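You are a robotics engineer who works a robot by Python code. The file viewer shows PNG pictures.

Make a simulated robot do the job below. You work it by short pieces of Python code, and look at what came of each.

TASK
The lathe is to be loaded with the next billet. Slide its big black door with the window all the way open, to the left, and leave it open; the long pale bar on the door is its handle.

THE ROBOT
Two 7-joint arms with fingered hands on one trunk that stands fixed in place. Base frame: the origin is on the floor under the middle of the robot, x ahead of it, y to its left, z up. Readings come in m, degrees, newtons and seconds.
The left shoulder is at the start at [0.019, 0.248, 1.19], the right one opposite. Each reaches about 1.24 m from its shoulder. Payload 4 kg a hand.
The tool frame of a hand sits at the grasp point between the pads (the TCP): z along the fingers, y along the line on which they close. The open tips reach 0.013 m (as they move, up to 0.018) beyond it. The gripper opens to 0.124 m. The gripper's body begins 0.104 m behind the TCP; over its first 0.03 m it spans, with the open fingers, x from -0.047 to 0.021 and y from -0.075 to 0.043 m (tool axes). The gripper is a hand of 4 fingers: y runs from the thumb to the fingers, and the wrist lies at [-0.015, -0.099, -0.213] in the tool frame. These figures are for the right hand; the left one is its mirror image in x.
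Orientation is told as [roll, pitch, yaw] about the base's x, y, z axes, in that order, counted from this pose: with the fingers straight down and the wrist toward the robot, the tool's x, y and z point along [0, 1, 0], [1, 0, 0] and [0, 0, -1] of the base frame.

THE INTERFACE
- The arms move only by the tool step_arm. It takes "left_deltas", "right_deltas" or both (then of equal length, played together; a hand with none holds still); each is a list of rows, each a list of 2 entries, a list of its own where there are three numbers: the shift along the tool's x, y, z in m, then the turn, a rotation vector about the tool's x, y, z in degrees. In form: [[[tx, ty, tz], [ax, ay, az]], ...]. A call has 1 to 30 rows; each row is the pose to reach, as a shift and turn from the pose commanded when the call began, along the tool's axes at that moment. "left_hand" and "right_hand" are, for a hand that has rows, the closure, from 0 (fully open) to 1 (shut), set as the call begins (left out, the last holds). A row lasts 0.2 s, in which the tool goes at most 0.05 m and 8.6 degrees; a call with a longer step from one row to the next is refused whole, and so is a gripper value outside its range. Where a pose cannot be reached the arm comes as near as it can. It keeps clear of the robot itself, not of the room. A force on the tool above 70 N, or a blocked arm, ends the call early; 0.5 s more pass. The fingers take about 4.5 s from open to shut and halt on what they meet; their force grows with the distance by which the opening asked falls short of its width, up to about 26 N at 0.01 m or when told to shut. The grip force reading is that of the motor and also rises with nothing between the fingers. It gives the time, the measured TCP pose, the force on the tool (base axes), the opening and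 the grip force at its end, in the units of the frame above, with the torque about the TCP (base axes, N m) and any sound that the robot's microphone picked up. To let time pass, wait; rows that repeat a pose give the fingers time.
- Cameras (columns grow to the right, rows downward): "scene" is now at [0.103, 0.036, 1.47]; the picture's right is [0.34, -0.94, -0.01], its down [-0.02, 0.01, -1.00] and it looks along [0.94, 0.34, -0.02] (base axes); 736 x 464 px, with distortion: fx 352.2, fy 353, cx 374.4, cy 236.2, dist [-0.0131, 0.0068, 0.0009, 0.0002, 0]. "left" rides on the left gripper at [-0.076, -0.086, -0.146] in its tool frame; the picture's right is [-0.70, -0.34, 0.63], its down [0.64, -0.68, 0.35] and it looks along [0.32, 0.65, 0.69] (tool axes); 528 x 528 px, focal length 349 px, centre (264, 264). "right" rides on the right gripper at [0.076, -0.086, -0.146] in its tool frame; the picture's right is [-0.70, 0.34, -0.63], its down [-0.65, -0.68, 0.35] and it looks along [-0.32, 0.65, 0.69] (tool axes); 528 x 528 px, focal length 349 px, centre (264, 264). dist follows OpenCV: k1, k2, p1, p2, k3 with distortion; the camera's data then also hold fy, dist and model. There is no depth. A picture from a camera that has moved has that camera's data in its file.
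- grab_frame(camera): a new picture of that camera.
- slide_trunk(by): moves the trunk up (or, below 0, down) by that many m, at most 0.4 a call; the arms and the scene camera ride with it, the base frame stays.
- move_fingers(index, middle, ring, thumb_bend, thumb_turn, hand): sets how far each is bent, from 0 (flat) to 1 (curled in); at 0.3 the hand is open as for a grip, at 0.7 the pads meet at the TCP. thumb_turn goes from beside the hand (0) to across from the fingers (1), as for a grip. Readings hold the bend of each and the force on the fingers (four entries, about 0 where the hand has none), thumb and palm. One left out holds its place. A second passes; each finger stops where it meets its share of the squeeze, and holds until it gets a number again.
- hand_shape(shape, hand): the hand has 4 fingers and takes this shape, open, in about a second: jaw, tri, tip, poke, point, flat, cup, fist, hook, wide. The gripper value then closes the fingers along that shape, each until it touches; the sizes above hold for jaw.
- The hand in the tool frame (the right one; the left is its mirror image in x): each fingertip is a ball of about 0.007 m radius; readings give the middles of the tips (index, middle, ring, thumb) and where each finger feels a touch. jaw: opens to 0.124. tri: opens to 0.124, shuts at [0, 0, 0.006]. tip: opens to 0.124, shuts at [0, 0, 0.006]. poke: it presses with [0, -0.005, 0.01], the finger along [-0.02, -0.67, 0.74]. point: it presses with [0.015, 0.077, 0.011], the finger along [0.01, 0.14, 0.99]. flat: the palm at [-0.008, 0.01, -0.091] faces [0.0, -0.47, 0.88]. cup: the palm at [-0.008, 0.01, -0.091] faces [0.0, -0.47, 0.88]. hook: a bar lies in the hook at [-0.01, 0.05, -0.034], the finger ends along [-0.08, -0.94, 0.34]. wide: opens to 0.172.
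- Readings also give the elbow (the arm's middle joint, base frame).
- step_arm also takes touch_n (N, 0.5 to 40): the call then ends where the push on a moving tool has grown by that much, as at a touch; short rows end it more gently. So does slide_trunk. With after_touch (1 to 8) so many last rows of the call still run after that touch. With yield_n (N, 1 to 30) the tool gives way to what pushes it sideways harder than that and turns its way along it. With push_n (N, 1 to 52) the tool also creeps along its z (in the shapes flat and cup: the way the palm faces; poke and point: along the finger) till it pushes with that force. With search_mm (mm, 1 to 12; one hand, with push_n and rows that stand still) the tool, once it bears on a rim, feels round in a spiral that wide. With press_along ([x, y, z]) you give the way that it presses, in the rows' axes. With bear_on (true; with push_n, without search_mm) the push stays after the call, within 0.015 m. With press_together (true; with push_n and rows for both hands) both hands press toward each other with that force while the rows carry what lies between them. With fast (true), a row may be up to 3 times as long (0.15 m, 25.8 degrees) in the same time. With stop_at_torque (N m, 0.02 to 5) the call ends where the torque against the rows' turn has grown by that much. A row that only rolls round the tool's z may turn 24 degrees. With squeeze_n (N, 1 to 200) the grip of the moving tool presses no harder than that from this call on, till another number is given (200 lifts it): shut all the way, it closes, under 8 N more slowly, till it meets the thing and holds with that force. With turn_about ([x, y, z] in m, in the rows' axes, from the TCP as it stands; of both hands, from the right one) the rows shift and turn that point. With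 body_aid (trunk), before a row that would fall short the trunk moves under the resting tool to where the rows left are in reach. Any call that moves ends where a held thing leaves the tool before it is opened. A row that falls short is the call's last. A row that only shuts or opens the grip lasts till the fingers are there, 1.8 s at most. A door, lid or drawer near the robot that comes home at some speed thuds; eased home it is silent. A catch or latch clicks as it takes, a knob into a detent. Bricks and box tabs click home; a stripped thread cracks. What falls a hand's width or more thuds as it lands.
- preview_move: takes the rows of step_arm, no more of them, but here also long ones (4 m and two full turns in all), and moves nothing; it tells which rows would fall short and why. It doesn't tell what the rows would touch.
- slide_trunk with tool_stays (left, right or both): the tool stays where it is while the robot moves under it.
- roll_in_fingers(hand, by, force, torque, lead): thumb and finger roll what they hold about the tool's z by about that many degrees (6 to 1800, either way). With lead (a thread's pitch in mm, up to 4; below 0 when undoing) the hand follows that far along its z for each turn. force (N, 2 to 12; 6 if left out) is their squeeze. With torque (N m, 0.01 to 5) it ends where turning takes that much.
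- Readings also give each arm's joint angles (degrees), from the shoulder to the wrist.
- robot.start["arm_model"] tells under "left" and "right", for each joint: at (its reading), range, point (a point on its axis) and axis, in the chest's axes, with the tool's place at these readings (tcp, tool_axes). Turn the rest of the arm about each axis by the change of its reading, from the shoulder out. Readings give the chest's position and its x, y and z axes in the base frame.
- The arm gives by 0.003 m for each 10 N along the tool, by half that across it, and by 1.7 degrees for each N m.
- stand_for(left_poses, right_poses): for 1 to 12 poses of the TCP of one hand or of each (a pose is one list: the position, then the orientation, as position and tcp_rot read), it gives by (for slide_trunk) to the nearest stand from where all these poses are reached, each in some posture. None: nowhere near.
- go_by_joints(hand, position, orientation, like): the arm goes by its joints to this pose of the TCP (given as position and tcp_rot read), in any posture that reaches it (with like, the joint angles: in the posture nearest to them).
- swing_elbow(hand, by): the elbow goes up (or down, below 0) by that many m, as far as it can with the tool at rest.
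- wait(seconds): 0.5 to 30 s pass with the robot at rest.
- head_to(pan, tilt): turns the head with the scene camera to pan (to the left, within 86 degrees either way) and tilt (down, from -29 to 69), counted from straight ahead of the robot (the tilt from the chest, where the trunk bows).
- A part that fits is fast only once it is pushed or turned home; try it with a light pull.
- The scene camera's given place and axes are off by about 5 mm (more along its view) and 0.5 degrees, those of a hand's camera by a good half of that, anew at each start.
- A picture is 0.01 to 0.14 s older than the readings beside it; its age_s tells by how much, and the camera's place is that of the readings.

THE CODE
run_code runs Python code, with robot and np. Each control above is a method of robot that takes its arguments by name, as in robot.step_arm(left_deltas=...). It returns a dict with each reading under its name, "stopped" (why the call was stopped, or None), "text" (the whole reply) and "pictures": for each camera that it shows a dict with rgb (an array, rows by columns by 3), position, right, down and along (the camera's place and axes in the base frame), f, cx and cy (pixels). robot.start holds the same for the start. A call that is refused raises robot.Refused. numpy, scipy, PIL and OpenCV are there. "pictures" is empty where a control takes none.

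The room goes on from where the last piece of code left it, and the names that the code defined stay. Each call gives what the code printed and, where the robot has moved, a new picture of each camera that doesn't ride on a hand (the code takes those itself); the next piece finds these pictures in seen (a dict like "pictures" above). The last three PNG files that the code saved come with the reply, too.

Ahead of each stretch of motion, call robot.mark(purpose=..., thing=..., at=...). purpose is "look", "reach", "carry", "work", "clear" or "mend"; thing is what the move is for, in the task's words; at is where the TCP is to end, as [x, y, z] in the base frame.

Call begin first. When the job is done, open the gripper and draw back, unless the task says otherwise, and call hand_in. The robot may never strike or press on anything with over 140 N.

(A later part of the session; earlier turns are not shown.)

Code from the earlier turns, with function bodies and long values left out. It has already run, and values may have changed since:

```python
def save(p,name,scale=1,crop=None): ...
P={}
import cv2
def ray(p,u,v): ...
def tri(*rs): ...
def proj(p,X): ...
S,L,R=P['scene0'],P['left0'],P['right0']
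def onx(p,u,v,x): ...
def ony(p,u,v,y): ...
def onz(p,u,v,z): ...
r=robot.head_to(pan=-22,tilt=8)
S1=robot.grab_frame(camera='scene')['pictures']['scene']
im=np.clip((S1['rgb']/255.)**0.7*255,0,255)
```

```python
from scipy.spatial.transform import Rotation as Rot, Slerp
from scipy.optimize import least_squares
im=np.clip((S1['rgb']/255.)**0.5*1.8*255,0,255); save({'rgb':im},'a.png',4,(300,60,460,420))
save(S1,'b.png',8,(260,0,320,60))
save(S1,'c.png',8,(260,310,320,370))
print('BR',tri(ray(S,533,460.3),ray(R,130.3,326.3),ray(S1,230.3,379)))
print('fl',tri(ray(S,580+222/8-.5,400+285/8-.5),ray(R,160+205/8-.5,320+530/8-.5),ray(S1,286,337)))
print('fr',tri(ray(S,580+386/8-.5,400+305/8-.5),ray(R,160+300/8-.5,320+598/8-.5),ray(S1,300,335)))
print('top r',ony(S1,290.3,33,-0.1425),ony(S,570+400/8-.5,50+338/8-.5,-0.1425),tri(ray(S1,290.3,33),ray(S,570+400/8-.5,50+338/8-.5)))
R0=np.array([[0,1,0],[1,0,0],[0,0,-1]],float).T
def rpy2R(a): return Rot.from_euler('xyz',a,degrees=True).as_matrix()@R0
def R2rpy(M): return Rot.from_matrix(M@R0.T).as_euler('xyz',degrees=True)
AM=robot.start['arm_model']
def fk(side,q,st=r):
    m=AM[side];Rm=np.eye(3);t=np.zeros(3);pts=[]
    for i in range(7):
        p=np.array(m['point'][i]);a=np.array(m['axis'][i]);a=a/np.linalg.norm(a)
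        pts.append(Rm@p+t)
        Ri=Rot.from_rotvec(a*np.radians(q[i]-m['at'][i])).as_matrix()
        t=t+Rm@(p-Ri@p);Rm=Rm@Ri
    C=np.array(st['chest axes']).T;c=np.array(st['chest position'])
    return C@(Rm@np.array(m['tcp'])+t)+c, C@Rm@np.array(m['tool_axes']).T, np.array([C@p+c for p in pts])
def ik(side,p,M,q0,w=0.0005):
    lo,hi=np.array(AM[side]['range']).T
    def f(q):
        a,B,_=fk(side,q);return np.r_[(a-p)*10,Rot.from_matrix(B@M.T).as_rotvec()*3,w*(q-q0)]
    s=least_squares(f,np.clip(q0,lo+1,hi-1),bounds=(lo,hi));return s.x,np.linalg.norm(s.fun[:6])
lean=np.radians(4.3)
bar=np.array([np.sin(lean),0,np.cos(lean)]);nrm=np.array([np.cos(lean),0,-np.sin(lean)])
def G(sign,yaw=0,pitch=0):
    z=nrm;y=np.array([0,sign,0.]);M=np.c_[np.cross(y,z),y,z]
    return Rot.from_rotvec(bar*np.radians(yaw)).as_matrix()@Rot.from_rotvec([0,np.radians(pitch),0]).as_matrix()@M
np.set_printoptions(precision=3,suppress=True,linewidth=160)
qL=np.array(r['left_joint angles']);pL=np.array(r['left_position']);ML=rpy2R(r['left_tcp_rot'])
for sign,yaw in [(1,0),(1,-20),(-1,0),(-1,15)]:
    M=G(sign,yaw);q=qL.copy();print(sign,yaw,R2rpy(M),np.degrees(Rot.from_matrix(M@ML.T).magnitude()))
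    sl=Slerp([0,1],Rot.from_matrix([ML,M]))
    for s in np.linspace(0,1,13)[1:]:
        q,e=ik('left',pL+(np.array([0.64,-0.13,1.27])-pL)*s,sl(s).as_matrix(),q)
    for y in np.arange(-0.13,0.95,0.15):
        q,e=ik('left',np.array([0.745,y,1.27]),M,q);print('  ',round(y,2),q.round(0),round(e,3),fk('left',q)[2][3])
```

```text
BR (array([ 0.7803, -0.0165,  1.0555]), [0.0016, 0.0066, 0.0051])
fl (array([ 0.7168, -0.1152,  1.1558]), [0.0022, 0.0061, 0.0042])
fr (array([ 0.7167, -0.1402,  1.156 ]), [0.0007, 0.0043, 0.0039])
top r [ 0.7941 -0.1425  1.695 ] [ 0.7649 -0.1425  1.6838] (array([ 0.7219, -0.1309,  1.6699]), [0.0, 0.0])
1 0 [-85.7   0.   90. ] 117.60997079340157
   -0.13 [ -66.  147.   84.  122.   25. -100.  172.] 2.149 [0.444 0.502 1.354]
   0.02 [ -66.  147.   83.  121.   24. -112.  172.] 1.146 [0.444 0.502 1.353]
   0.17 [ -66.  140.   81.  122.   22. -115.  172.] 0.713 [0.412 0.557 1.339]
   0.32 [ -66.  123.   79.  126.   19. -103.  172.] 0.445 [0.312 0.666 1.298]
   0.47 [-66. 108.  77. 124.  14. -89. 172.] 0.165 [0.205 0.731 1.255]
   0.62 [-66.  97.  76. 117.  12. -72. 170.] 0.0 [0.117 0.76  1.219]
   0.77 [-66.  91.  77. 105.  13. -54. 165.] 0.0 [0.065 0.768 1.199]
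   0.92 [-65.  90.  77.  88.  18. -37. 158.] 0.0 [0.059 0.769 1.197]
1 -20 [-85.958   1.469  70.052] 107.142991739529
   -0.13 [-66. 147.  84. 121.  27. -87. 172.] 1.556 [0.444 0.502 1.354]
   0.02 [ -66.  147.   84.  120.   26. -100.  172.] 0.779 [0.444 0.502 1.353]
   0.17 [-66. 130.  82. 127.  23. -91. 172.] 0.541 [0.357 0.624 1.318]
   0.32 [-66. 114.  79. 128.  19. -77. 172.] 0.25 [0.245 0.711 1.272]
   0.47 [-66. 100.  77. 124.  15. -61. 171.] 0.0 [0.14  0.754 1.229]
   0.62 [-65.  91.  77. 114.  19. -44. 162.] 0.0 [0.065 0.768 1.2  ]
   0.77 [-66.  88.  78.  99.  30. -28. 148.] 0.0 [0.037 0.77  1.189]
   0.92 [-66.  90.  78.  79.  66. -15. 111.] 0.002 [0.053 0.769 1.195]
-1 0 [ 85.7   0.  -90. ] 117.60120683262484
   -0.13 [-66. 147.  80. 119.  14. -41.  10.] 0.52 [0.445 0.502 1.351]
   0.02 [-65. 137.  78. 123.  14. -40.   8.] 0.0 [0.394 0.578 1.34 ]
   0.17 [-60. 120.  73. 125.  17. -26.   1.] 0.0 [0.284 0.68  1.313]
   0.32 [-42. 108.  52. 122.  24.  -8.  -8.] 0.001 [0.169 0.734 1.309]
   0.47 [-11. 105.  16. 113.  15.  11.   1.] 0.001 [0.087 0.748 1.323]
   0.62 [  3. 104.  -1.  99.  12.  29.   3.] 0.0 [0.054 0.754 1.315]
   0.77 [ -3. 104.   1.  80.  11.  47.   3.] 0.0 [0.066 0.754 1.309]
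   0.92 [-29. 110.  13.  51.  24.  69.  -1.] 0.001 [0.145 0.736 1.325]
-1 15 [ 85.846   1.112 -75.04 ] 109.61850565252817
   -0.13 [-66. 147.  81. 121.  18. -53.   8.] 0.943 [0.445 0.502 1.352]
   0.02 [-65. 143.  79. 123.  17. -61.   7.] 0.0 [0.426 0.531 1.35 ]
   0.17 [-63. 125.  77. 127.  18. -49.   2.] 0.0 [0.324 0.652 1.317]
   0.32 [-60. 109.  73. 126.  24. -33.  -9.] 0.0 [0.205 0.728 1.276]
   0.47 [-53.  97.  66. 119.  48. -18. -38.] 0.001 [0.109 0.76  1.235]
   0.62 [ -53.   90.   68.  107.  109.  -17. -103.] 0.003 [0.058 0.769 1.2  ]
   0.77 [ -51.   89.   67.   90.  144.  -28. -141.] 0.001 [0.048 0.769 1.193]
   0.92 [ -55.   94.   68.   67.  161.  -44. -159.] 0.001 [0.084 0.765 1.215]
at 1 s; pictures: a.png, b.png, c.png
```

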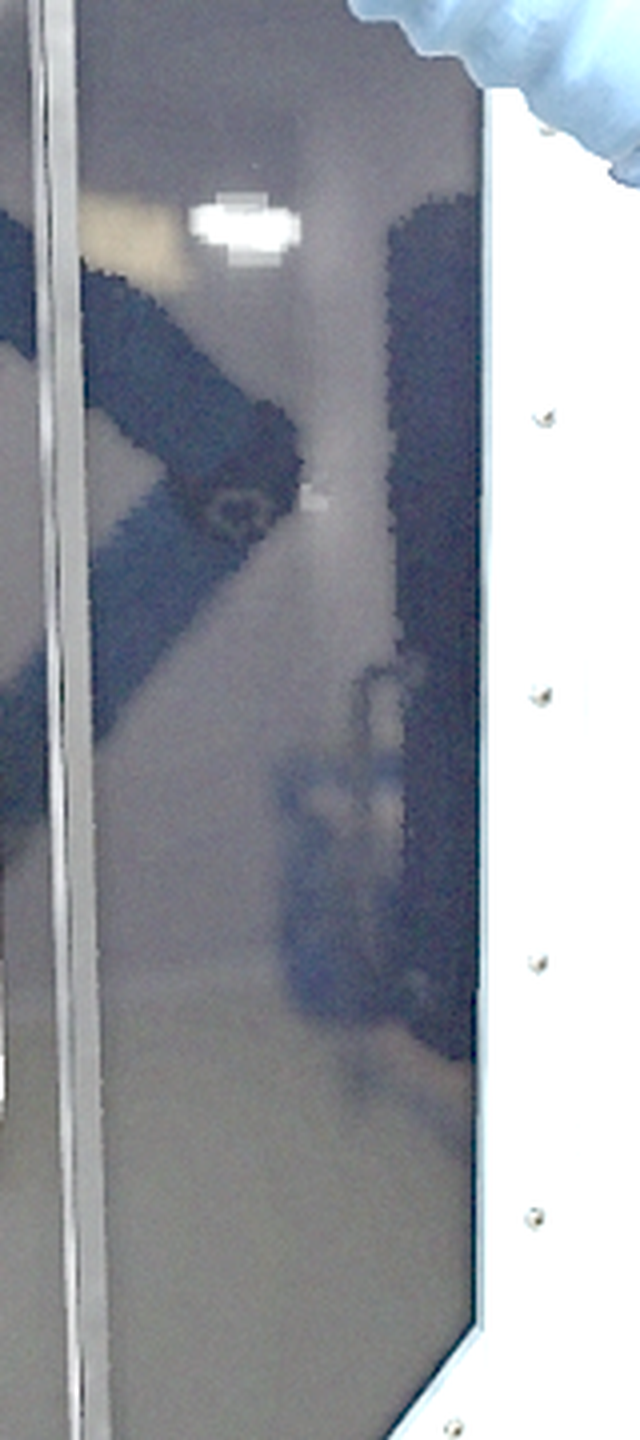

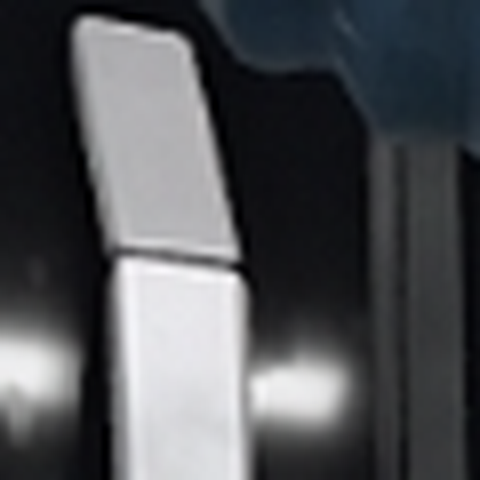

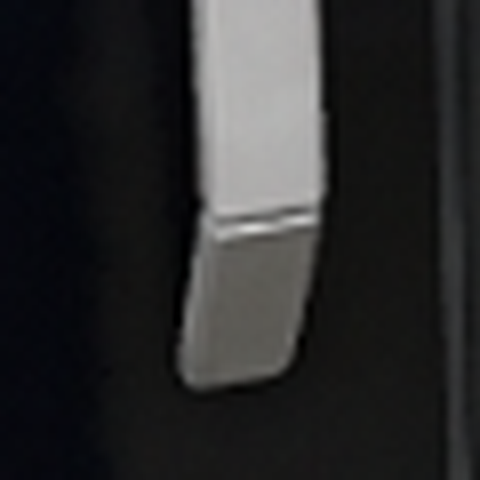

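```python
def rows(p0,M0,poses):
    return [[(M0.T@(np.array(p)-p0)).round(5).tolist(),np.degrees(Rot.from_matrix(M0.T@M).as_rotvec()).round(3).tolist()] for p,M in poses]
for sign,yaw in [(1,0),(1,-20),(-1,0),(-1,-15)]:
    M=G(sign,yaw)
    pv=robot.preview_move(left_deltas=rows(pL,ML,[([0.64,-0.13,1.27],M),([0.745,-0.13,1.27],M),([0.745,0.3,1.27],M),([0.745,0.7,1.27],M),([0.745,0.9,1.27],M)]))
    print(sign,yaw,pv['text'])
rng=np.random.default_rng(0)
lo,hi=np.array(AM['left']['range']).T
for sign,yaw in [(1,0),(-1,0)]:
    M=G(sign,yaw);print(sign,yaw)
    for y in (-0.13,0.35,0.8):
        sols=[]
        for k in range(25):
            q,e=ik('left',np.array([0.745,y,1.27]),M,rng.uniform(lo,hi),w=0.0001)
            if e<0.005: sols.append((fk('left',q)[2][3][2],q,fk('left',q)[2][3]))
        sols.sort(key=lambda s:s[0]);print(' y',y)
        for s in sols[::2]: print('    ',s[1].round(0),s[2])
```

```text
1 0 left hand would fall short: row 1, 2, 3, 4 (row 1: joint 2, 7 at its end (1 is at the shoulder); short by 0.2 m and 32.0 degrees; another posture of the arm reaches the last pose; with body_aid the robot looks for a place from which the rows are in reach)
left fingertips at the last pose, as now bent (base frame): [[0.748, 0.968, 1.281], [0.746, 0.968, 1.264], [0.74, 0.969, 1.247], [0.743, 0.83, 1.273]]
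1 -20 left hand would fall short: row 1, 2, 3, 4 (row 1: joint 1, 2 at its end (1 is at the shoulder); short by 0.143 m and 21.0 degrees; another posture of the arm reaches the last pose; with body_aid the robot looks for a place from which the rows are in reach)
left fingertips at the last pose, as now bent (base frame): [[0.771, 0.963, 1.279], [0.77, 0.963, 1.262], [0.764, 0.965, 1.246], [0.72, 0.834, 1.275]]
-1 0 left hand would fall short: row 1, 2, 3 (row 1: joint 1, 2 at its end (1 is at the shoulder); short by 0.086 m and 14.0 degrees; another posture of the arm reaches the last pose; with body_aid the robot looks for a place from which the rows are in reach)
left fingertips at the last pose, as now bent (base frame): [[0.747, 0.83, 1.265], [0.748, 0.83, 1.282], [0.744, 0.829, 1.299], [0.743, 0.968, 1.273]]
-1 -15 left hand would fall short: row 1, 2 (row 1: joint 1, 2 at its end (1 is at the shoulder); short by 0.009 m and 1.0 degrees; another posture of the arm reaches the last pose; with body_aid the robot looks for a place from which the rows are in reach)
left fingertips at the last pose, as now bent (base frame): [[0.729, 0.831, 1.266], [0.73, 0.831, 1.283], [0.726, 0.832, 1.3], [0.761, 0.966, 1.272]]
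1 0
 y -0.13
     [ 49. -23. -38.  99. 109.  98. -59.] [0.382 0.025 0.89 ]
     [ 49. -23. -38.  99. -71. -98. 121.] [0.382 0.025 0.89 ]
     [  62.  -11.  -50.   99.  -54. -114.  130.] [0.465 0.124 0.951]
     [  62.  -10.  -50.   99.  -54. -115.  130.] [0.468 0.128 0.954]
     [ 128.   -2. -116.   99.   54. -115. -150.] [0.452 0.2   1.475]
     [ 128.   -2. -116.   99.   54. -115. -150.] [0.452 0.2   1.475]
 y 0.35
     [ 42.   5.  -3. 126. 145.  85. -80.] [0.38  0.292 0.816]
     [ 43.  15.  -9. 126. -31. -91. 109.] [0.377 0.377 0.833]
     [ 45. -23.  15. 126. -42. -66.  76.] [0.373 0.054 0.861]
     [  64.   50.  -45.  126.   -7. -105.  149.] [0.342 0.63  1.043]
     [  97.   59.  -85.  126.    9. -105.  172.] [0.315 0.677 1.216]
     [ 115.   58. -106.  126. -164.  103.    2.] [0.302 0.673 1.297]
     [ 124.   56. -117.  126. -160.  101.    8.] [0.295 0.664 1.342]
     [ -26.  147.   22.  126. -144.   85.   37.] [0.26  0.52  1.563]
 y 0.8
     [ 48.  23.  35. 102.   3. -64.  76.] [0.373 0.472 0.879]
     [ 50.  20.  38. 102.   2. -65.  71.] [0.394 0.447 0.886]
     [ 62.   8.  50. 102.  -3. -64.  51.] [0.47  0.349 0.948]
     [ 66.   5.  54. 102.  -5. -64.  45.] [0.49  0.321 0.978]
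     [ 79.  -3.  67. 102.  -8. -62.  27.] [0.528 0.26  1.079]
     [ 85.  -5.  73. 102. -10. -61.  20.] [0.536 0.241 1.13 ]
     [ 131.   89. -120.  102.   14.  -51.  164.] [0.06  0.768 1.199]
     [  -2.  117.  -11.  102.    9.  -45. -159.] [0.072 0.716 1.415]
-1 0
 y -0.13
     [ 46. -18. -22. 115.  10. -75. -88.] [0.38  0.074 0.857]
     [ 55.  -1. -34. 115.  15. -71. -66.] [0.45  0.22  0.899]
     [  58.    3.  -38.  115. -164.   69.  119.] [0.465 0.256 0.921]
     [ 63.   8. -43. 115.  17. -67. -53.] [0.481 0.299 0.954]
     [  74.   18.  -57.  115. -161.   62.  143.] [0.504 0.379 1.05 ]
     [ 87.  24. -71. 115.  19. -57. -21.] [0.507 0.427 1.156]
     [ 89.  24. -73. 115.  19. -57. -18.] [0.506 0.432 1.172]
     [110.  26. -96. 115.  16. -51.   6.] [0.479 0.446 1.334]
     [ 135.   18. -123.  115.    7.  -45.   41.] [0.404 0.38  1.516]
 y 0.35
     [  49.    5.   22.  120.   53.  -95. -107.] [0.415 0.307 0.856]
     [ 52.  67. -27. 120.  75. -33. -75.] [0.209 0.72  1.071]
     [ 70.  74. -51. 120.  75. -23. -69.] [0.183 0.742 1.148]
     [ 88.  77. -71. 120.  73. -18. -65.] [0.172 0.747 1.189]
     [-32. 109.  39. 120.  -1.  -4.  19.] [0.147 0.735 1.329]
     [-12. 135.   3. 120. 105.  30. -71.] [0.148 0.615 1.538]
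     [ 141.  -23.  132.  120.  -47. -102.  148.] [0.359 0.071 1.542]
     [ 141.  -23.  132.  120.  -47. -102.  148.] [0.359 0.071 1.542]
     [153. -10. 147. 120. -58. -87. 137.] [0.298 0.181 1.624]
     [153. -10. 147. 120. 122.  87. -43.] [0.298 0.181 1.624]
 y 0.8
     [  57.   38.   37.   75.   77.  -99. -132.] [0.358 0.585 0.981]
     [ 38.  66.   9.  75. -61.  67.  44.] [0.169 0.725 1.039]
     [ 53.  85. -33.  75. -25.  53.  26.] [0.09  0.765 1.171]
     [-59.  93.  73.  75. -15.  51.  20.] [0.08  0.766 1.21 ]
     [ 150.   85. -140.   75.  -10.   50.   17.] [0.077 0.765 1.229]
     [ 125.   19.  112.   75.  -54. -115.  160.] [0.433 0.448 1.436]
     [-18. 131. -26.  75.  64.  70. -25.] [0.167 0.65  1.488]
     [156.  42. 147.  75.  76.  78. -28.] [0.212 0.609 1.512]
     [145.  31. 134.  75. -86. -92. 151.] [0.3   0.539 1.519]
at 1 s; pictures: scene
```

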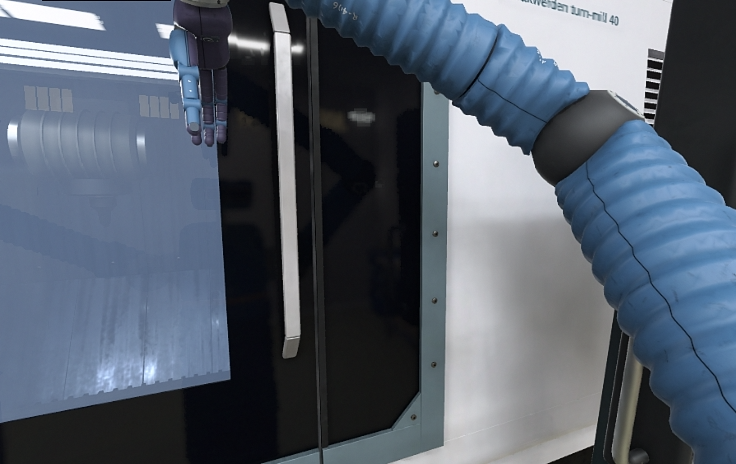

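```python
M=G(-1,0)
handpts=np.array([[x,y,z] for x in(-0.024,0.047) for y in(-0.077,0.089) for z in (0.015,-0.1)]+[[-0.1,-0.086,-0.146]])
for pre in ([0.63,-0.13,1.29],[0.58,-0.12,1.29]):
  for like in ([55,-1,-34,115,15,-71,-66],[63,8,-43,115,17,-67,-53],[74,18,-57,115,19,-62,-37]):
    q1,e=ik('left',np.array(pre),M,np.array(like,float))
    print(pre,q1.round(0),round(e,4))
    for s in np.linspace(0,1,9):
        p,B,pts=fk('left',qL+(q1-qL)*s);H=p+handpts@B.T
        print('    ',p,'maxx %.3f maxz %.3f'%(H[:,0].max(),H[:,2].max()),'wrist',pts[5],'elbow',pts[3])
    q=q1
    if pre[0]>0.6:
      for k,y in enumerate(np.arange(-0.13,0.96,0.03)):
        q,e=ik('left',np.array([0.753,y,1.28]),M,q)
        if k%6==0: print('  slide',round(y,2),q.round(0),round(e,3),fk('left',q)[2][3])
```

```text
[0.63, -0.13, 1.29] [ 55.  -4. -37. 128.  10. -84. -62.] 0.0001
     [0.5   0.545 1.458] maxx 0.589 maxz 1.604 wrist [0.401 0.559 1.671] elbow [0.017 0.714 1.425]
     [0.522 0.631 1.339] maxx 0.615 maxz 1.477 wrist [0.42  0.642 1.551] elbow [0.027 0.759 1.297]
     [0.562 0.65  1.214] maxx 0.660 maxz 1.343 wrist [0.457 0.661 1.425] elbow [0.064 0.768 1.167]
     [0.618 0.605 1.108] maxx 0.720 maxz 1.223 wrist [0.506 0.618 1.315] elbow [0.124 0.74  1.049]
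     [0.68  0.502 1.043] maxx 0.780 maxz 1.159 wrist [0.552 0.52  1.24 ] elbow [0.199 0.677 0.952]
     [0.732 0.357 1.031] maxx 0.822 maxz 1.148 wrist [0.58  0.386 1.209] elbow [0.281 0.583 0.887]
     [0.752 0.188 1.076] maxx 0.824 maxz 1.184 wrist [0.572 0.234 1.221] elbow [0.357 0.466 0.857]
     [0.722 0.018 1.168] maxx 0.769 maxz 1.256 wrist [0.518 0.089 1.264] elbow [0.415 0.333 0.862]
     [ 0.63 -0.13  1.29] maxx 0.648 maxz 1.344 wrist [ 0.419 -0.031  1.321] elbow [0.447 0.195 0.897]
  slide -0.13 [ 56.  -1. -34. 114.  16. -71. -67.] 0.0 [0.456 0.217 0.907]
  slide 0.05 [ 53.  13. -22. 123.  33. -71. -72.] 0.0 [0.432 0.353 0.889]
  slide 0.23 [ 47.  26.  -7. 123.  53. -69. -81.] 0.0 [0.375 0.476 0.884]
  slide 0.41 [ 42.  36.   8. 115.  72. -69. -96.] 0.0 [0.313 0.558 0.89 ]
  slide 0.59 [  41.   42.   20.  101.   87.  -74. -112.] 0.0 [0.281 0.606 0.915]
  slide 0.77 [  47.   49.   24.   79.   95.  -82. -128.] 0.0 [0.275 0.649 0.976]
  slide 0.95 [  70.   57.   14.   41.   94.  -93. -149.] 0.0 [0.29  0.688 1.116]
[0.63, -0.13, 1.29] [ 63.   6. -45. 128.  14. -81. -49.] 0.0001
     [0.5   0.545 1.458] maxx 0.589 maxz 1.604 wrist [0.401 0.559 1.671] elbow [0.017 0.714 1.425]
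     [0.519 0.628 1.348] maxx 0.612 maxz 1.486 wrist [0.416 0.638 1.559] elbow [0.023 0.757 1.307]
     [0.558 0.648 1.233] maxx 0.655 maxz 1.362 wrist [0.451 0.657 1.442] elbow [0.058 0.769 1.188]
     [0.615 0.606 1.136] maxx 0.715 maxz 1.251 wrist [0.5   0.616 1.342] elbow [0.118 0.749 1.08 ]
     [0.678 0.509 1.078] maxx 0.779 maxz 1.195 wrist [0.547 0.523 1.273] elbow [0.196 0.698 0.994]
     [0.731 0.369 1.068] maxx 0.824 maxz 1.187 wrist [0.576 0.391 1.244] elbow [0.284 0.621 0.938]
     [0.752 0.202 1.108] maxx 0.828 maxz 1.220 wrist [0.569 0.242 1.252] elbow [0.368 0.52  0.914]
     [0.722 0.029 1.189] maxx 0.772 maxz 1.279 wrist [0.517 0.095 1.283] elbow [0.439 0.403 0.922]
     [ 0.63 -0.13  1.29] maxx 0.648 maxz 1.344 wrist [ 0.419 -0.031  1.321] elbow [0.485 0.278 0.958]
  slide -0.13 [ 64.   8. -43. 114.  18. -67. -54.] 0.0 [0.486 0.297 0.963]
  slide 0.05 [ 59.  25. -33. 123.  34. -63. -59.] 0.0 [0.436 0.452 0.953]
  slide 0.23 [ 52.  43. -20. 123.  55. -54. -69.] 0.0 [0.338 0.594 0.964]
  slide 0.41 [ 41.  56.  -6. 115.  82. -47. -90.] 0.0 [0.23  0.679 0.986]
  slide 0.59 [  34.   59.    9.  101.  102.  -55. -113.] 0.0 [0.189 0.697 0.984]
  slide 0.77 [  40.   61.   13.   79.  111.  -69. -131.] 0.0 [0.199 0.706 1.015]
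  slide 0.95 [  69.   62.    0.   41.  108.  -88. -150.] 0.0 [0.26  0.707 1.124]
[0.63, -0.13, 1.29] [ 75.  16. -56. 128.  18. -76. -32.] 0.0001
     [0.5   0.545 1.458] maxx 0.589 maxz 1.604 wrist [0.401 0.559 1.671] elbow [0.017 0.714 1.425]
     [0.517 0.626 1.358] maxx 0.608 maxz 1.496 wrist [0.411 0.635 1.568] elbow [0.017 0.754 1.317]
     [0.555 0.646 1.253] maxx 0.650 maxz 1.382 wrist [0.443 0.653 1.461] elbow [0.049 0.769 1.21 ]
     [0.612 0.606 1.167] maxx 0.712 maxz 1.282 wrist [0.492 0.613 1.369] elbow [0.11  0.757 1.114]
     [0.677 0.511 1.117] maxx 0.778 maxz 1.238 wrist [0.541 0.521 1.309] elbow [0.192 0.718 1.042]
     [0.73  0.374 1.113] maxx 0.826 maxz 1.235 wrist [0.57  0.392 1.285] elbow [0.285 0.655 1.001]
     [0.751 0.21  1.151] maxx 0.830 maxz 1.266 wrist [0.564 0.244 1.289] elbow [0.376 0.572 0.992]
     [0.721 0.035 1.217] maxx 0.774 maxz 1.311 wrist [0.512 0.096 1.308] elbow [0.455 0.473 1.014]
     [ 0.63 -0.13  1.29] maxx 0.648 maxz 1.344 wrist [ 0.419 -0.031  1.321] elbow [0.511 0.364 1.061]
  slide -0.13 [ 75.  18. -56. 114.  20. -62. -37.] 0.0 [0.507 0.377 1.058]
  slide 0.05 [ 72.  38. -50. 123.  33. -53. -42.] 0.0 [0.428 0.544 1.06 ]
  slide 0.23 [ 69.  59. -46. 123.  53. -37. -52.] 0.0 [0.294 0.682 1.097]
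  slide 0.41 [ 65.  77. -44. 115.  94. -23. -88.] 0.0 [0.158 0.749 1.147]
  slide 0.59 [  50.   85.  -30.  101.  139.  -31. -134.] 0.0 [0.088 0.765 1.168]
  slide 0.77 [  49.   83.  -27.   79.  150.  -50. -149.] 0.0 [0.096 0.764 1.161]
  slide 0.95 [  74.   70.  -30.   41.  134.  -80. -155.] 0.0 [0.212 0.732 1.16 ]
[0.58, -0.12, 1.29] [ 54.  -4. -39. 134.   9. -89. -61.] 0.0002
     [0.5   0.545 1.458] maxx 0.589 maxz 1.604 wrist [0.401 0.559 1.671] elbow [0.017 0.714 1.425]
     [0.519 0.627 1.334] maxx 0.612 maxz 1.472 wrist [0.42  0.637 1.547] elbow [0.028 0.759 1.297]
     [0.555 0.642 1.206] maxx 0.653 maxz 1.336 wrist [0.456 0.649 1.42 ] elbow [0.065 0.768 1.166]
     [0.607 0.59  1.101] maxx 0.709 maxz 1.218 wrist [0.501 0.599 1.311] elbow [0.124 0.739 1.046]
     [0.663 0.484 1.039] maxx 0.763 maxz 1.151 wrist [0.541 0.498 1.24 ] elbow [0.2   0.675 0.949]
     [0.706 0.338 1.031] maxx 0.796 maxz 1.144 wrist [0.558 0.363 1.212] elbow [0.281 0.58  0.884]
     [0.717 0.173 1.079] maxx 0.788 maxz 1.184 wrist [0.538 0.216 1.226] elbow [0.356 0.461 0.854]
     [0.678 0.012 1.172] maxx 0.724 maxz 1.258 wrist [0.475 0.082 1.269] elbow [0.414 0.327 0.859]
     [ 0.58 -0.12  1.29] maxx 0.598 maxz 1.344 wrist [ 0.369 -0.021  1.321] elbow [0.444 0.188 0.894]
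[0.58, -0.12, 1.29] [ 63.   5. -45. 134.  13. -87. -47.] 0.0002
     [0.5   0.545 1.458] maxx 0.589 maxz 1.604 wrist [0.401 0.559 1.671] elbow [0.017 0.714 1.425]
     [0.516 0.624 1.343] maxx 0.608 maxz 1.482 wrist [0.416 0.633 1.556] elbow [0.023 0.757 1.307]
     [0.551 0.639 1.226] maxx 0.648 maxz 1.357 wrist [0.449 0.645 1.439] elbow [0.058 0.769 1.187]
     [0.603 0.592 1.131] maxx 0.704 maxz 1.248 wrist [0.494 0.598 1.34 ] elbow [0.119 0.748 1.078]
     [0.66  0.491 1.075] maxx 0.761 maxz 1.189 wrist [0.535 0.501 1.274] elbow [0.198 0.697 0.992]
     [0.705 0.351 1.069] maxx 0.798 maxz 1.185 wrist [0.554 0.37  1.249] elbow [0.285 0.618 0.936]
     [0.717 0.188 1.112] maxx 0.793 maxz 1.220 wrist [0.536 0.225 1.258] elbow [0.37  0.516 0.912]
     [0.678 0.024 1.192] maxx 0.728 maxz 1.281 wrist [0.473 0.089 1.288] elbow [0.44  0.398 0.921]
     [ 0.58 -0.12  1.29] maxx 0.598 maxz 1.344 wrist [ 0.369 -0.021  1.321] elbow [0.485 0.272 0.957]
[0.58, -0.12, 1.29] [ 76.  16. -56. 134.  17. -82. -30.] 0.0002
     [0.5   0.545 1.458] maxx 0.589 maxz 1.604 wrist [0.401 0.559 1.671] elbow [0.017 0.714 1.425]
     [0.513 0.622 1.354] maxx 0.604 maxz 1.493 wrist [0.41  0.629 1.566] elbow [0.017 0.754 1.317]
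     [0.547 0.636 1.249] maxx 0.642 maxz 1.379 wrist [0.441 0.641 1.459] elbow [0.05  0.769 1.209]
     [0.6   0.591 1.164] maxx 0.700 maxz 1.281 wrist [0.485 0.596 1.37 ] elbow [0.111 0.756 1.113]
     [0.659 0.494 1.118] maxx 0.760 maxz 1.235 wrist [0.527 0.501 1.313] elbow [0.193 0.717 1.042]
     [0.704 0.357 1.116] maxx 0.799 maxz 1.236 wrist [0.547 0.372 1.291] elbow [0.287 0.654 1.   ]
     [0.716 0.197 1.155] maxx 0.795 maxz 1.269 wrist [0.529 0.228 1.296] elbow [0.379 0.57  0.992]
     [0.677 0.031 1.221] maxx 0.729 maxz 1.313 wrist [0.468 0.091 1.312] elbow [0.457 0.47  1.015]
     [ 0.58 -0.12  1.29] maxx 0.598 maxz 1.344 wrist [ 0.369 -0.021  1.321] elbow [0.512 0.36  1.063]
at 1 s; pictures: none, as the robot has not moved
```

```python
def bez(Ps,s):
    Ps=[np.array(p,float) for p in Ps]
    while len(Ps)>1: Ps=[a+(b-a)*s for a,b in zip(Ps[:-1],Ps[1:])]
    return Ps[0]
M=G(-1,0);sl=Slerp([0,1],Rot.from_matrix([ML,M]))
for c1,c2,fr in [([0.52,0.58,1.2],[0.55,0.2,1.24],0.5),([0.52,0.62,1.15],[0.55,0.3,1.22],0.5),([0.54,0.70,1.15],[0.55,0.45,1.2],0.5),([0.54,0.70,1.1],[0.55,0.45,1.15],0.8)]:
    poses=[(bez([pL,c1,c2,[0.64,-0.14,1.26]],s),sl(min(1,s/fr)).as_matrix()) for s in np.linspace(0,1,31)[1:]]
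    pv=robot.preview_move(left_deltas=rows(pL,ML,poses));print(c1,c2,fr,pv['text'][:300])
    q=qL.copy()
    for p,B in poses:q,e=ik('left',p,B,q)
    print('   mine',q.round(0),round(e,3))
print([k for k in pv.keys()])
for mid,f in [([0.55,0.35,1.28],0.5),([0.55,0.35,1.28],1),([0.55,0.25,1.28],0.6),([0.56,0.25,1.28],1),([0.55,0.15,1.28],1),([0.57,0.4,1.32],0.8)]:
  for like in ([55,50,-30,130,60,-55,-50],[60,60,-40,135,70,-45,-50]):
    q1,e=ik('left',np.array(mid),sl(f).as_matrix(),np.array(like,float))
    T=[fk('left',qL+(q1-qL)*s) for s in np.linspace(0,1,15)]
    print(mid,f,q1.round(0),round(e,4),'maxx %.3f'%max((p+handpts@B.T)[:,0].max() for p,B,_ in T),'maxy %.3f minz %.3f'%(max(p[1] for p,_,_ in T),min(p[2] for p,_,_ in T)),T[-1][2][3])
```

```text
[0.52, 0.58, 1.2] [0.55, 0.2, 1.24] 0.5 left hand would fall short: row 16, 17, 18, 19, 20, 21, 22, 23, 24, 25, 26, 27, 28, 29, 30 (row 16: joint 4 at its end (1 is at the shoulder); short by 0.028 m and 0.0 degrees; another posture of the arm reaches the last pose; with body_aid the robot looks for a place from which the rows are in reac
   mine [ 58.   5. -45. 127.  11. -78. -52.] 0.0
[0.52, 0.62, 1.15] [0.55, 0.3, 1.22] 0.5 left hand would fall short: row 18, 19, 20, 21, 22, 23, 24, 25, 26, 27, 28, 29, 30 (row 18: joint 4 at its end (1 is at the shoulder); short by 0.028 m and 0.0 degrees; another posture of the arm reaches the last pose; with body_aid the robot looks for a place from which the rows are in reach)
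left 
   mine [ 55.   1. -42. 127.  10. -79. -57.] 0.0
[0.54, 0.7, 1.15] [0.55, 0.45, 1.2] 0.5 left hand would fall short: row 22, 23, 24, 25, 26, 27 (row 22: joint 4 at its end (1 is at the shoulder); short by 0.04 m and 0.0 degrees; another posture of the arm reaches the last pose; with body_aid the robot looks for a place from which the rows are in reach)
left fingertips at the last pose, 
   mine [ 54.   0. -41. 127.   9. -79. -58.] 0.0
[0.54, 0.7, 1.1] [0.55, 0.45, 1.15] 0.8 left hand would fall short: row 19, 20, 21, 22, 23, 24, 25, 26, 27, 28, 29 (row 19: joint 4 at its end (1 is at the shoulder); short by 0.011 m and 2.0 degrees; another posture of the arm reaches the last pose; with body_aid the robot looks for a place from which the rows are in reach)
left fingerti
   mine [ 58.   4. -44. 127.  11. -79. -53.] 0.0
['stopped', 'text', 'left hand would fall short', 'left fingertips at the last pose, as now bent (base frame)', 'pictures']
[0.55, 0.35, 1.28] 0.5 [ 61.  63. -16. 140.  59. -88.   3.] 0.0004 maxx 0.644 maxy 0.589 minz 1.261 [0.247 0.707 1.091]
[0.55, 0.35, 1.28] 0.5 [ 70.  72. -29. 140.  61. -80.   8.] 0.0005 maxx 0.643 maxy 0.589 minz 1.268 [0.199 0.737 1.15 ]
[0.55, 0.35, 1.28] 1 [ 26.  51.  19. 142.  76. -62. -73.] 0.0007 maxx 0.635 maxy 0.564 minz 1.253 [0.177 0.659 0.909]
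[0.55, 0.35, 1.28] 1 [ 67.  98. -46. 142.  68. -15. -49.] 0.0005 maxx 0.656 maxy 0.578 minz 1.280 [-0.014  0.767  1.233]
[0.55, 0.25, 1.28] 0.6 [ 67.  49. -24. 144.  48. -95.  -2.] 0.0294 maxx 0.662 maxy 0.596 minz 1.229 [0.351 0.631 1.068]
[0.55, 0.25, 1.28] 0.6 [ 74.  57. -33. 144.  50. -88.   4.] 0.0294 maxx 0.661 maxy 0.595 minz 1.240 [0.315 0.672 1.122]
[0.56, 0.25, 1.28] 1 [ 44.  64. -11. 144.  60. -50. -51.] 0.1279 maxx 0.670 maxy 0.574 minz 1.250 [0.202 0.712 1.035]
[0.56, 0.25, 1.28] 1 [ 55.  75. -27. 144.  56. -39. -42.] 0.128 maxx 0.675 maxy 0.578 minz 1.266 [0.158 0.747 1.122]
[0.55, 0.15, 1.28] 1 [ 59.  48. -27. 144.  49. -65. -45.] 0.3421 maxx 0.694 maxy 0.594 minz 1.215 [0.341 0.621 1.019]
[0.55, 0.15, 1.28] 1 [ 65.  54. -34. 144.  48. -60. -39.] 0.3421 maxx 0.696 maxy 0.595 minz 1.227 [0.321 0.655 1.066]
[0.57, 0.4, 1.32] 0.8 [ 37.  60.  12. 137.  69. -69. -44.] 0.0004 maxx 0.643 maxy 0.576 minz 1.297 [0.196 0.701 0.999]
[0.57, 0.4, 1.32] 0.8 [ 35.  66.  11. 137.  70. -62. -41.] 0.0007 maxx 0.646 maxy 0.570 minz 1.303 [0.158 0.727 1.035]
at 1 s; pictures: scene
```

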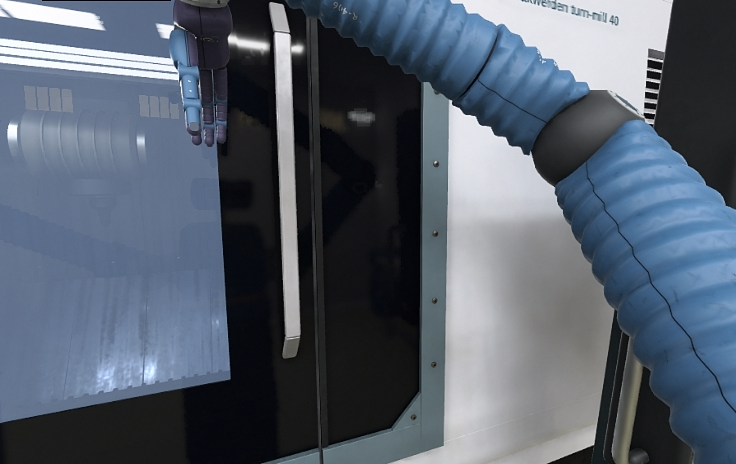

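```python
for c1,c2,fr in [([0.56,0.50,1.24],[0.66,0.35,1.27],0.6),([0.56,0.55,1.22],[0.66,0.4,1.27],0.55),([0.56,0.60,1.2],[0.66,0.45,1.26],0.5),([0.56,0.65,1.2],[0.67,0.5,1.24],0.5)]:
    poses=[(bez([pL,c1,c2,[0.65,-0.14,1.28]],s),sl(min(1,s/fr)).as_matrix()) for s in np.linspace(0,1,23)[1:]]
    more=[([0.77,-0.14,1.28],M)]+[([0.77,y,1.28],M) for y in np.linspace(0,0.95,7)]
    pv=robot.preview_move(left_deltas=rows(pL,ML,poses+more));print(c1,c2,fr,pv['text'][:400])
    q=qL.copy()
    for p,B in poses:q,e=ik('left',p,B,q)
    print('   mine',q.round(0),round(e,3),'maxx',max((p+handpts@B.T)[:,0].max() for p,B in poses))
pR=np.array(r['right_position']);MR=rpy2R(r['right_tcp_rot'])
print(robot.preview_move(right_deltas=rows(pR,MR,[(pR+[-0.08,0,0.06],MR)]))['text'])
q,e=ik('right',pR+[-0.08,0,0.06],MR,np.array(r['right_joint angles']));print(q,e,fk('right',q)[2][3],fk('right',r['right_joint angles'])[2][3])
```

```text
[0.56, 0.5, 1.24] [0.66, 0.35, 1.27] 0.6 left hand would fall short: row 22, 23, 24 (row 22: joint 1, 2 at its end (1 is at the shoulder); short by 0.064 m and 0.0 degrees; another posture of the arm reaches the last pose; with body_aid the robot looks for a place from which the rows are in reach)
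left fingertips at the last pose, as now bent (base frame): [[0.772, 0.881, 1.275], [0.773, 0.881, 1.292], [0.769, 0.88, 1.309], [0.768, 1.019
   mine [-66. 147.  85. 128.  18. -51.   8.] 0.517 maxx 0.66917826476702
[0.56, 0.55, 1.22] [0.66, 0.4, 1.27] 0.55 every row is in reach
left fingertips at the last pose, as now bent (base frame): [[0.772, 0.881, 1.275], [0.773, 0.881, 1.292], [0.769, 0.88, 1.309], [0.768, 1.019, 1.283]]
   mine [ 66.   9. -49. 125.  15. -77. -44.] 0.0 maxx 0.66917826476702
[0.56, 0.6, 1.2] [0.66, 0.45, 1.26] 0.5 every row is in reach
left fingertips at the last pose, as now bent (base frame): [[0.772, 0.881, 1.275], [0.773, 0.881, 1.292], [0.769, 0.88, 1.309], [0.768, 1.019, 1.283]]
   mine [ 63.   6. -46. 125.  13. -78. -49.] 0.0 maxx 0.66917826476702
[0.56, 0.65, 1.2] [0.67, 0.5, 1.24] 0.5 every row is in reach
left fingertips at the last pose, as now bent (base frame): [[0.772, 0.881, 1.275], [0.773, 0.881, 1.292], [0.769, 0.88, 1.309], [0.768, 1.019, 1.283]]
   mine [ 61.   4. -44. 125.  13. -79. -52.] 0.0 maxx 0.6708530769383197
every row is in reach
right fingertips at the last pose, as now bent (base frame): [[0.621, 0.006, 1.555], [0.621, -0.011, 1.555], [0.622, -0.028, 1.56], [0.483, -0.002, 1.559]]
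[ 134.975   23.396  -74.874   89.077  -84.936  107.598 -112.912] 3.9857444852491555e-05 [ 0.374 -0.421  1.529] [ 0.403 -0.427  1.492]
at 1 s; pictures: scene
```

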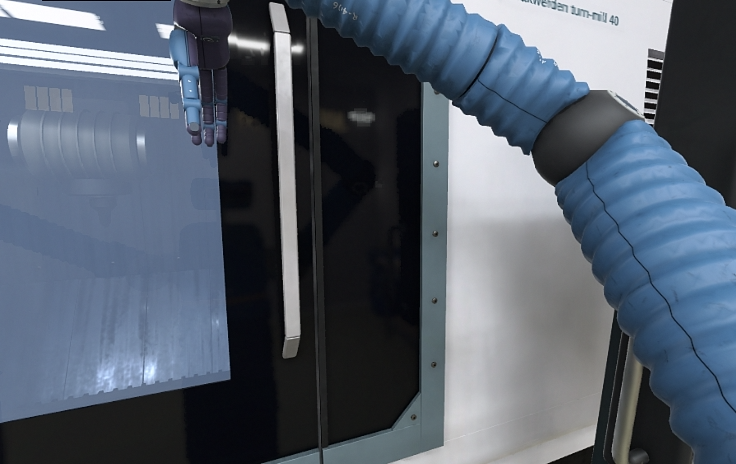

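```python
robot.mark(purpose="look",thing="room for the left arm along the door's travel",at=pL.tolist())
r=robot.head_to(pan=52,tilt=27)
S2=robot.grab_frame(camera='scene')['pictures']['scene']
print({k:v for k,v in S2.items() if k!='rgb'})
im=np.clip((S2['rgb']/255.)**0.8*255,0,255); save({'rgb':im},'c.png',2)
```

```text
{'position': array([0.072, 0.079, 1.424]), 'right': array([ 0.787, -0.616, -0.034]), 'down': array([-0.32 , -0.36 , -0.876]), 'along': array([ 0.528,  0.7  , -0.481]), 'f': 352.2, 'cx': 374.4, 'cy': 236.2, 'fy': 353.0, 'dist': array([-0.013,  0.007,  0.001,  0.   ,  0.   ]), 'model': 'radial', 'age_s': 0.047}
at 3 s; pictures: scene, c.png
```

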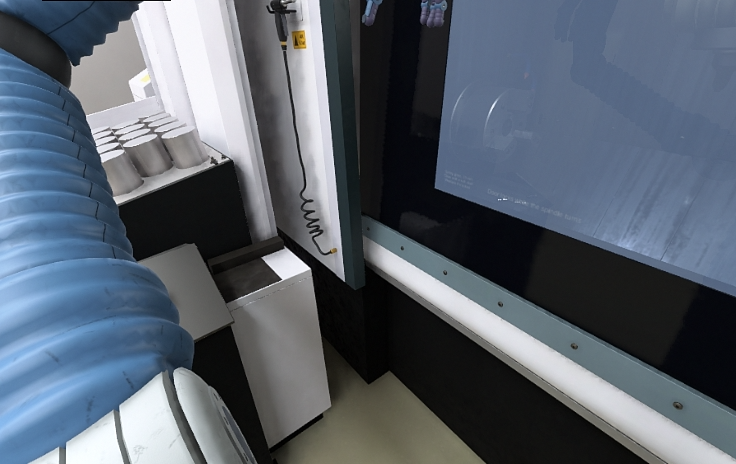

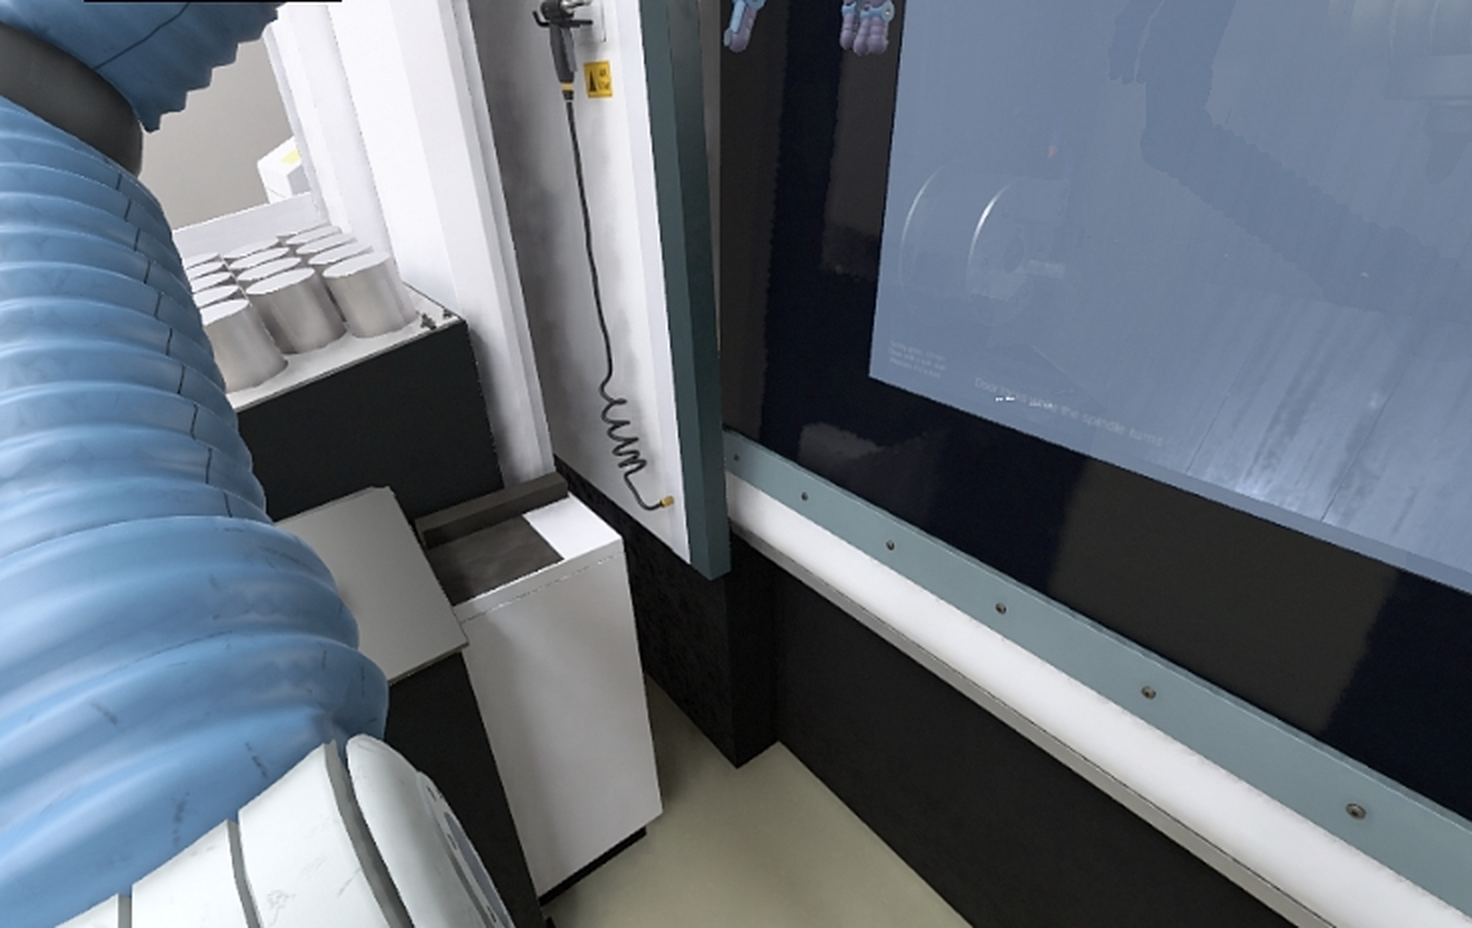

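```python
print('BL win',tri(ray(S,209.3,398.3),ray(L,289,315),ray(S2,434.3,187.5)))
print('base corner floor',onz(S2,368.5,383.5,0),onz(L,389,430,0))
print('bin bottom corner',onz(S2,331,406,0.04),onz(L,425,488,0.04),tri(ray(S2,331,406),ray(L,425,488)))
print('bin top corner',tri(ray(S2,311,269),ray(L,328,519)))
print('pillar bottom',tri(ray(S2,355.5,289.5),ray(L,332,442)),tri(ray(S2,365,285.5),ray(L,327,427)))
for z in (0.5,0.6,0.7,0.8,0.9):
    c=onz(S2,233.5,322,z);print('cab',c,onz(S2,194,243,z),proj(S2,[c[0]-.01,c[1]+.01,0]),proj(L,c))
for z in (0.8,0.9,1.0):print('billet table',onz(S2,233,160,z),onz(S2,118,205,z))
print('air gun',tri(ray(S,3,251),ray(S2,284,45)))
```

```text
BL win (array([0.776, 0.72 , 1.058]), [0.0025, 0.0031, 0.002])
base corner floor [0.712 1.021 0.   ] [0.719 1.02  0.   ]
bin bottom corner [0.497 1.007 0.04 ] [0.49  0.998 0.04 ] (array([0.489, 0.989, 0.066]), [0.0001, 0.0001])
bin top corner (array([0.487, 0.983, 0.776]), [0.0011, 0.0011])
pillar bottom (array([0.651, 0.977, 0.614]), [0.0012, 0.0012]) (array([0.691, 0.97 , 0.618]), [0.0013, 0.0013])
cab [0.254 1.246 0.5  ] [0.297 2.022 0.5  ] [255.552 405.294] [346.583 649.513]
cab [0.234 1.119 0.6  ] [0.273 1.811 0.6  ] [262.351 428.538] [373.732 663.909]
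cab [0.215 0.993 0.7  ] [0.249 1.601 0.7  ] [270.106 455.039] [411.006 683.674]
cab [0.195 0.867 0.8  ] [0.224 1.391 0.8  ] [279.005 485.561] [465.416 712.599]
cab [0.175 0.74  0.9  ] [0.2  1.18 0.9 ] [289.375 521.077] [552.141 758.608]
billet table [0.702 2.387 0.8  ] [0.039 2.033 0.8  ]
billet table [0.601 2.017 0.9  ] [0.044 1.72  0.9  ]
billet table [0.5   1.647 1.   ] [0.05  1.406 1.   ]
air gun (array([0.621, 1.238, 1.428]), [0.0014, 0.0014])
at 3 s; pictures: none, as the robot has not moved
```

```python
def show(r,side='left'):
    print('t',r['time_s'],'stopped',r['stopped'])
    for k in r:
        if k.startswith(side) or 'sound' in k: print('  ',k,r[k])
pre=np.array([0.66,-0.135,1.285])
robot.mark(purpose="reach",thing="the door's handle (long pale bar)",at=pre.tolist())
r=robot.head_to(pan=18,tilt=10)
r=robot.hand_shape(shape='hook',hand='left')
pL=np.array(r['left_position']);ML=rpy2R(r['left_tcp_rot']);pR=np.array(r['right_position']);MR=rpy2R(r['right_tcp_rot'])
sl=Slerp([0,1],Rot.from_matrix([ML,M]))
N=30
w=np.minimum(1,np.minimum(np.arange(1,N+1)/3,np.arange(N,0,-1)/6));w=w*np.linspace(1.1,0.72,N);ss=np.cumsum(w)/w.sum()
poses=[(bez([pL,[0.56,0.60,1.2],[0.66,0.45,1.26],pre],s),sl(min(1,s/0.6)).as_matrix()) for s in ss]
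sm=lambda t:(lambda u:u*u*(3-2*u))(min(1,t))
posR=[(pR+np.array([-0.08,0,0.06])*sm((k+1)/10),MR) for k in range(N)]
PP=[(pL,ML)]+poses
st=max(np.linalg.norm(b[0]-a[0]) for a,b in zip(PP,PP[1:]));ro=max(np.degrees(Rot.from_matrix(a[1].T@b[1]).magnitude()) for a,b in zip(PP,PP[1:]))
pv=robot.preview_move(left_deltas=rows(pL,ML,poses),right_deltas=rows(pR,MR,posR));print(st,ro,pv['text'])
if 'every row is in reach' in pv['text'] and st<0.05 and ro<8.6:
    r=robot.step_arm(left_deltas=rows(pL,ML,poses),right_deltas=rows(pR,MR,posR))
    print(r['text'])
    L1=robot.grab_frame(camera='left')['pictures']['left'];save(L1,'a.png',2)
    S3=robot.grab_frame(camera='scene')['pictures']['scene'];save(S3,'b.png',2)
    R1=robot.grab_frame(camera='right')['pictures']['right'];save(R1,'c.png',2)
```

```text
0.04901930521503887 8.639558693504549 every row is in reach
left fingertips at the last pose, as now bent (base frame): [[0.645, -0.177, 1.28], [0.655, -0.181, 1.297], [0.648, -0.176, 1.315], [0.608, -0.205, 1.233]]
right fingertips at the last pose, as now bent (base frame): [[0.621, 0.006, 1.555], [0.621, -0.011, 1.555], [0.622, -0.028, 1.56], [0.483, -0.002, 1.559]]
at 6 s; pictures: scene
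```

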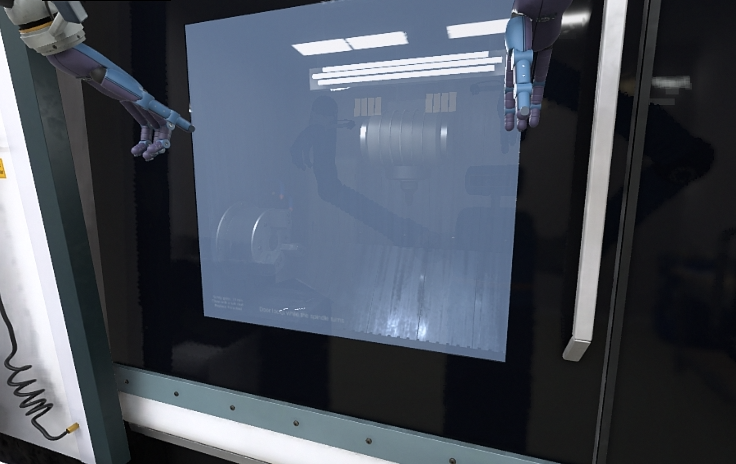

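```python
pre=np.array([0.665,-0.125,1.285])
robot.mark(purpose="reach",thing="the door's handle (long pale bar)",at=pre.tolist())
poses=[(bez([pL,[0.56,0.60,1.2],[0.66,0.45,1.26],pre],s),sl(min(1,s/0.61)).as_matrix()) for s in ss]
pv=robot.preview_move(left_deltas=rows(pL,ML,poses),right_deltas=rows(pR,MR,posR));print(pv['text'][:100])
if 'every row is in reach' in pv['text']:
    r=robot.step_arm(left_deltas=rows(pL,ML,poses),right_deltas=rows(pR,MR,posR))
    print(r['text'])
    L1=robot.grab_frame(camera='left')['pictures']['left'];save(L1,'a.png',2)
    S3=robot.grab_frame(camera='scene')['pictures']['scene'];save(S3,'b.png',2)
    R1=robot.grab_frame(camera='right')['pictures']['right'];save(R1,'c.png',2)
```

```text
every row is in reach
left fingertips at the last pose, as now bent (base frame): [[0.65, -0.167, 1.
time_s: 13.7
left_position: [0.6648, -0.1249, 1.2853]
left_tcp_rot: [85.5, 0.1, -89.9]
left_contact_force: [0.2, 0.2, 0.6]
left_moment: [0.02, 0.01, 0.02]
left_gripper_width: 0.0397
left_finger_force: 0.0
left_shape: hook
left_bend: [0.57, 0.52, 0.56, 0.99, 0.13]
left_finger forces: [0.0, 0.1, 0.0, 0.0, 0.0, 0.0]
left_fingertips: [[-0.0072, 0.0381, -0.017], [0.0102, 0.042, -0.0094], [0.0271, 0.0362, -0.0159], [-0.0564, 0.0678, -0.0478]]
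left_joint angles: [68.5, 12.3, -49.0, 125.3, 17.3, -75.3, -42.2]
left_elbow: [0.4964, 0.3333, 1.0043]
right_position: [0.5529, -0.0025, 1.5597]
right_tcp_rot: [-0.1, 0.1, -0.1]
right_contact_force: [-0.3, -0.7, 1.0]
right_moment: [0.01, 0.0, 0.0]
right_gripper_width: 0.1237
right_finger_force: 0.0
right_shape: jaw
right_bend: [0.3, 0.3, 0.3, 0.3, 0.98]
right_finger forces: [0.0, 0.0, 0.1, 0.1, 0.1, 0.0]
right_fingertips: [[0.0087, 0.0688, 0.005], [-0.0085, 0.0684, 0.0052], [-0.0257, 0.0697, -0.0003], [0.0005, -0.0685, 0.0006]]
right_joint angles: [140.5, 24.5, -81.7, 89.4, -79.9, 102.9, -113.2]
right_elbow: [0.3373, -0.4274, 1.554]
left joints allow a turn about the tool's z of: [220.0, -60.0]
right joints allow a turn about the tool's z of: [80.0, -70.0]
trunk travel left (down, up): [-0.348, 0.13]
chest position: [-0.0171, 0.0002, 1.1894]
chest axes: [[0.9989, 0.0, -0.0469], [0.0, 1.0, 0.0005], [0.0469, -0.0005, 0.9989]]
head pan, tilt: [18.0, 10.0]
at 14 s; pictures: scene, a.png, b.png, c.png
```

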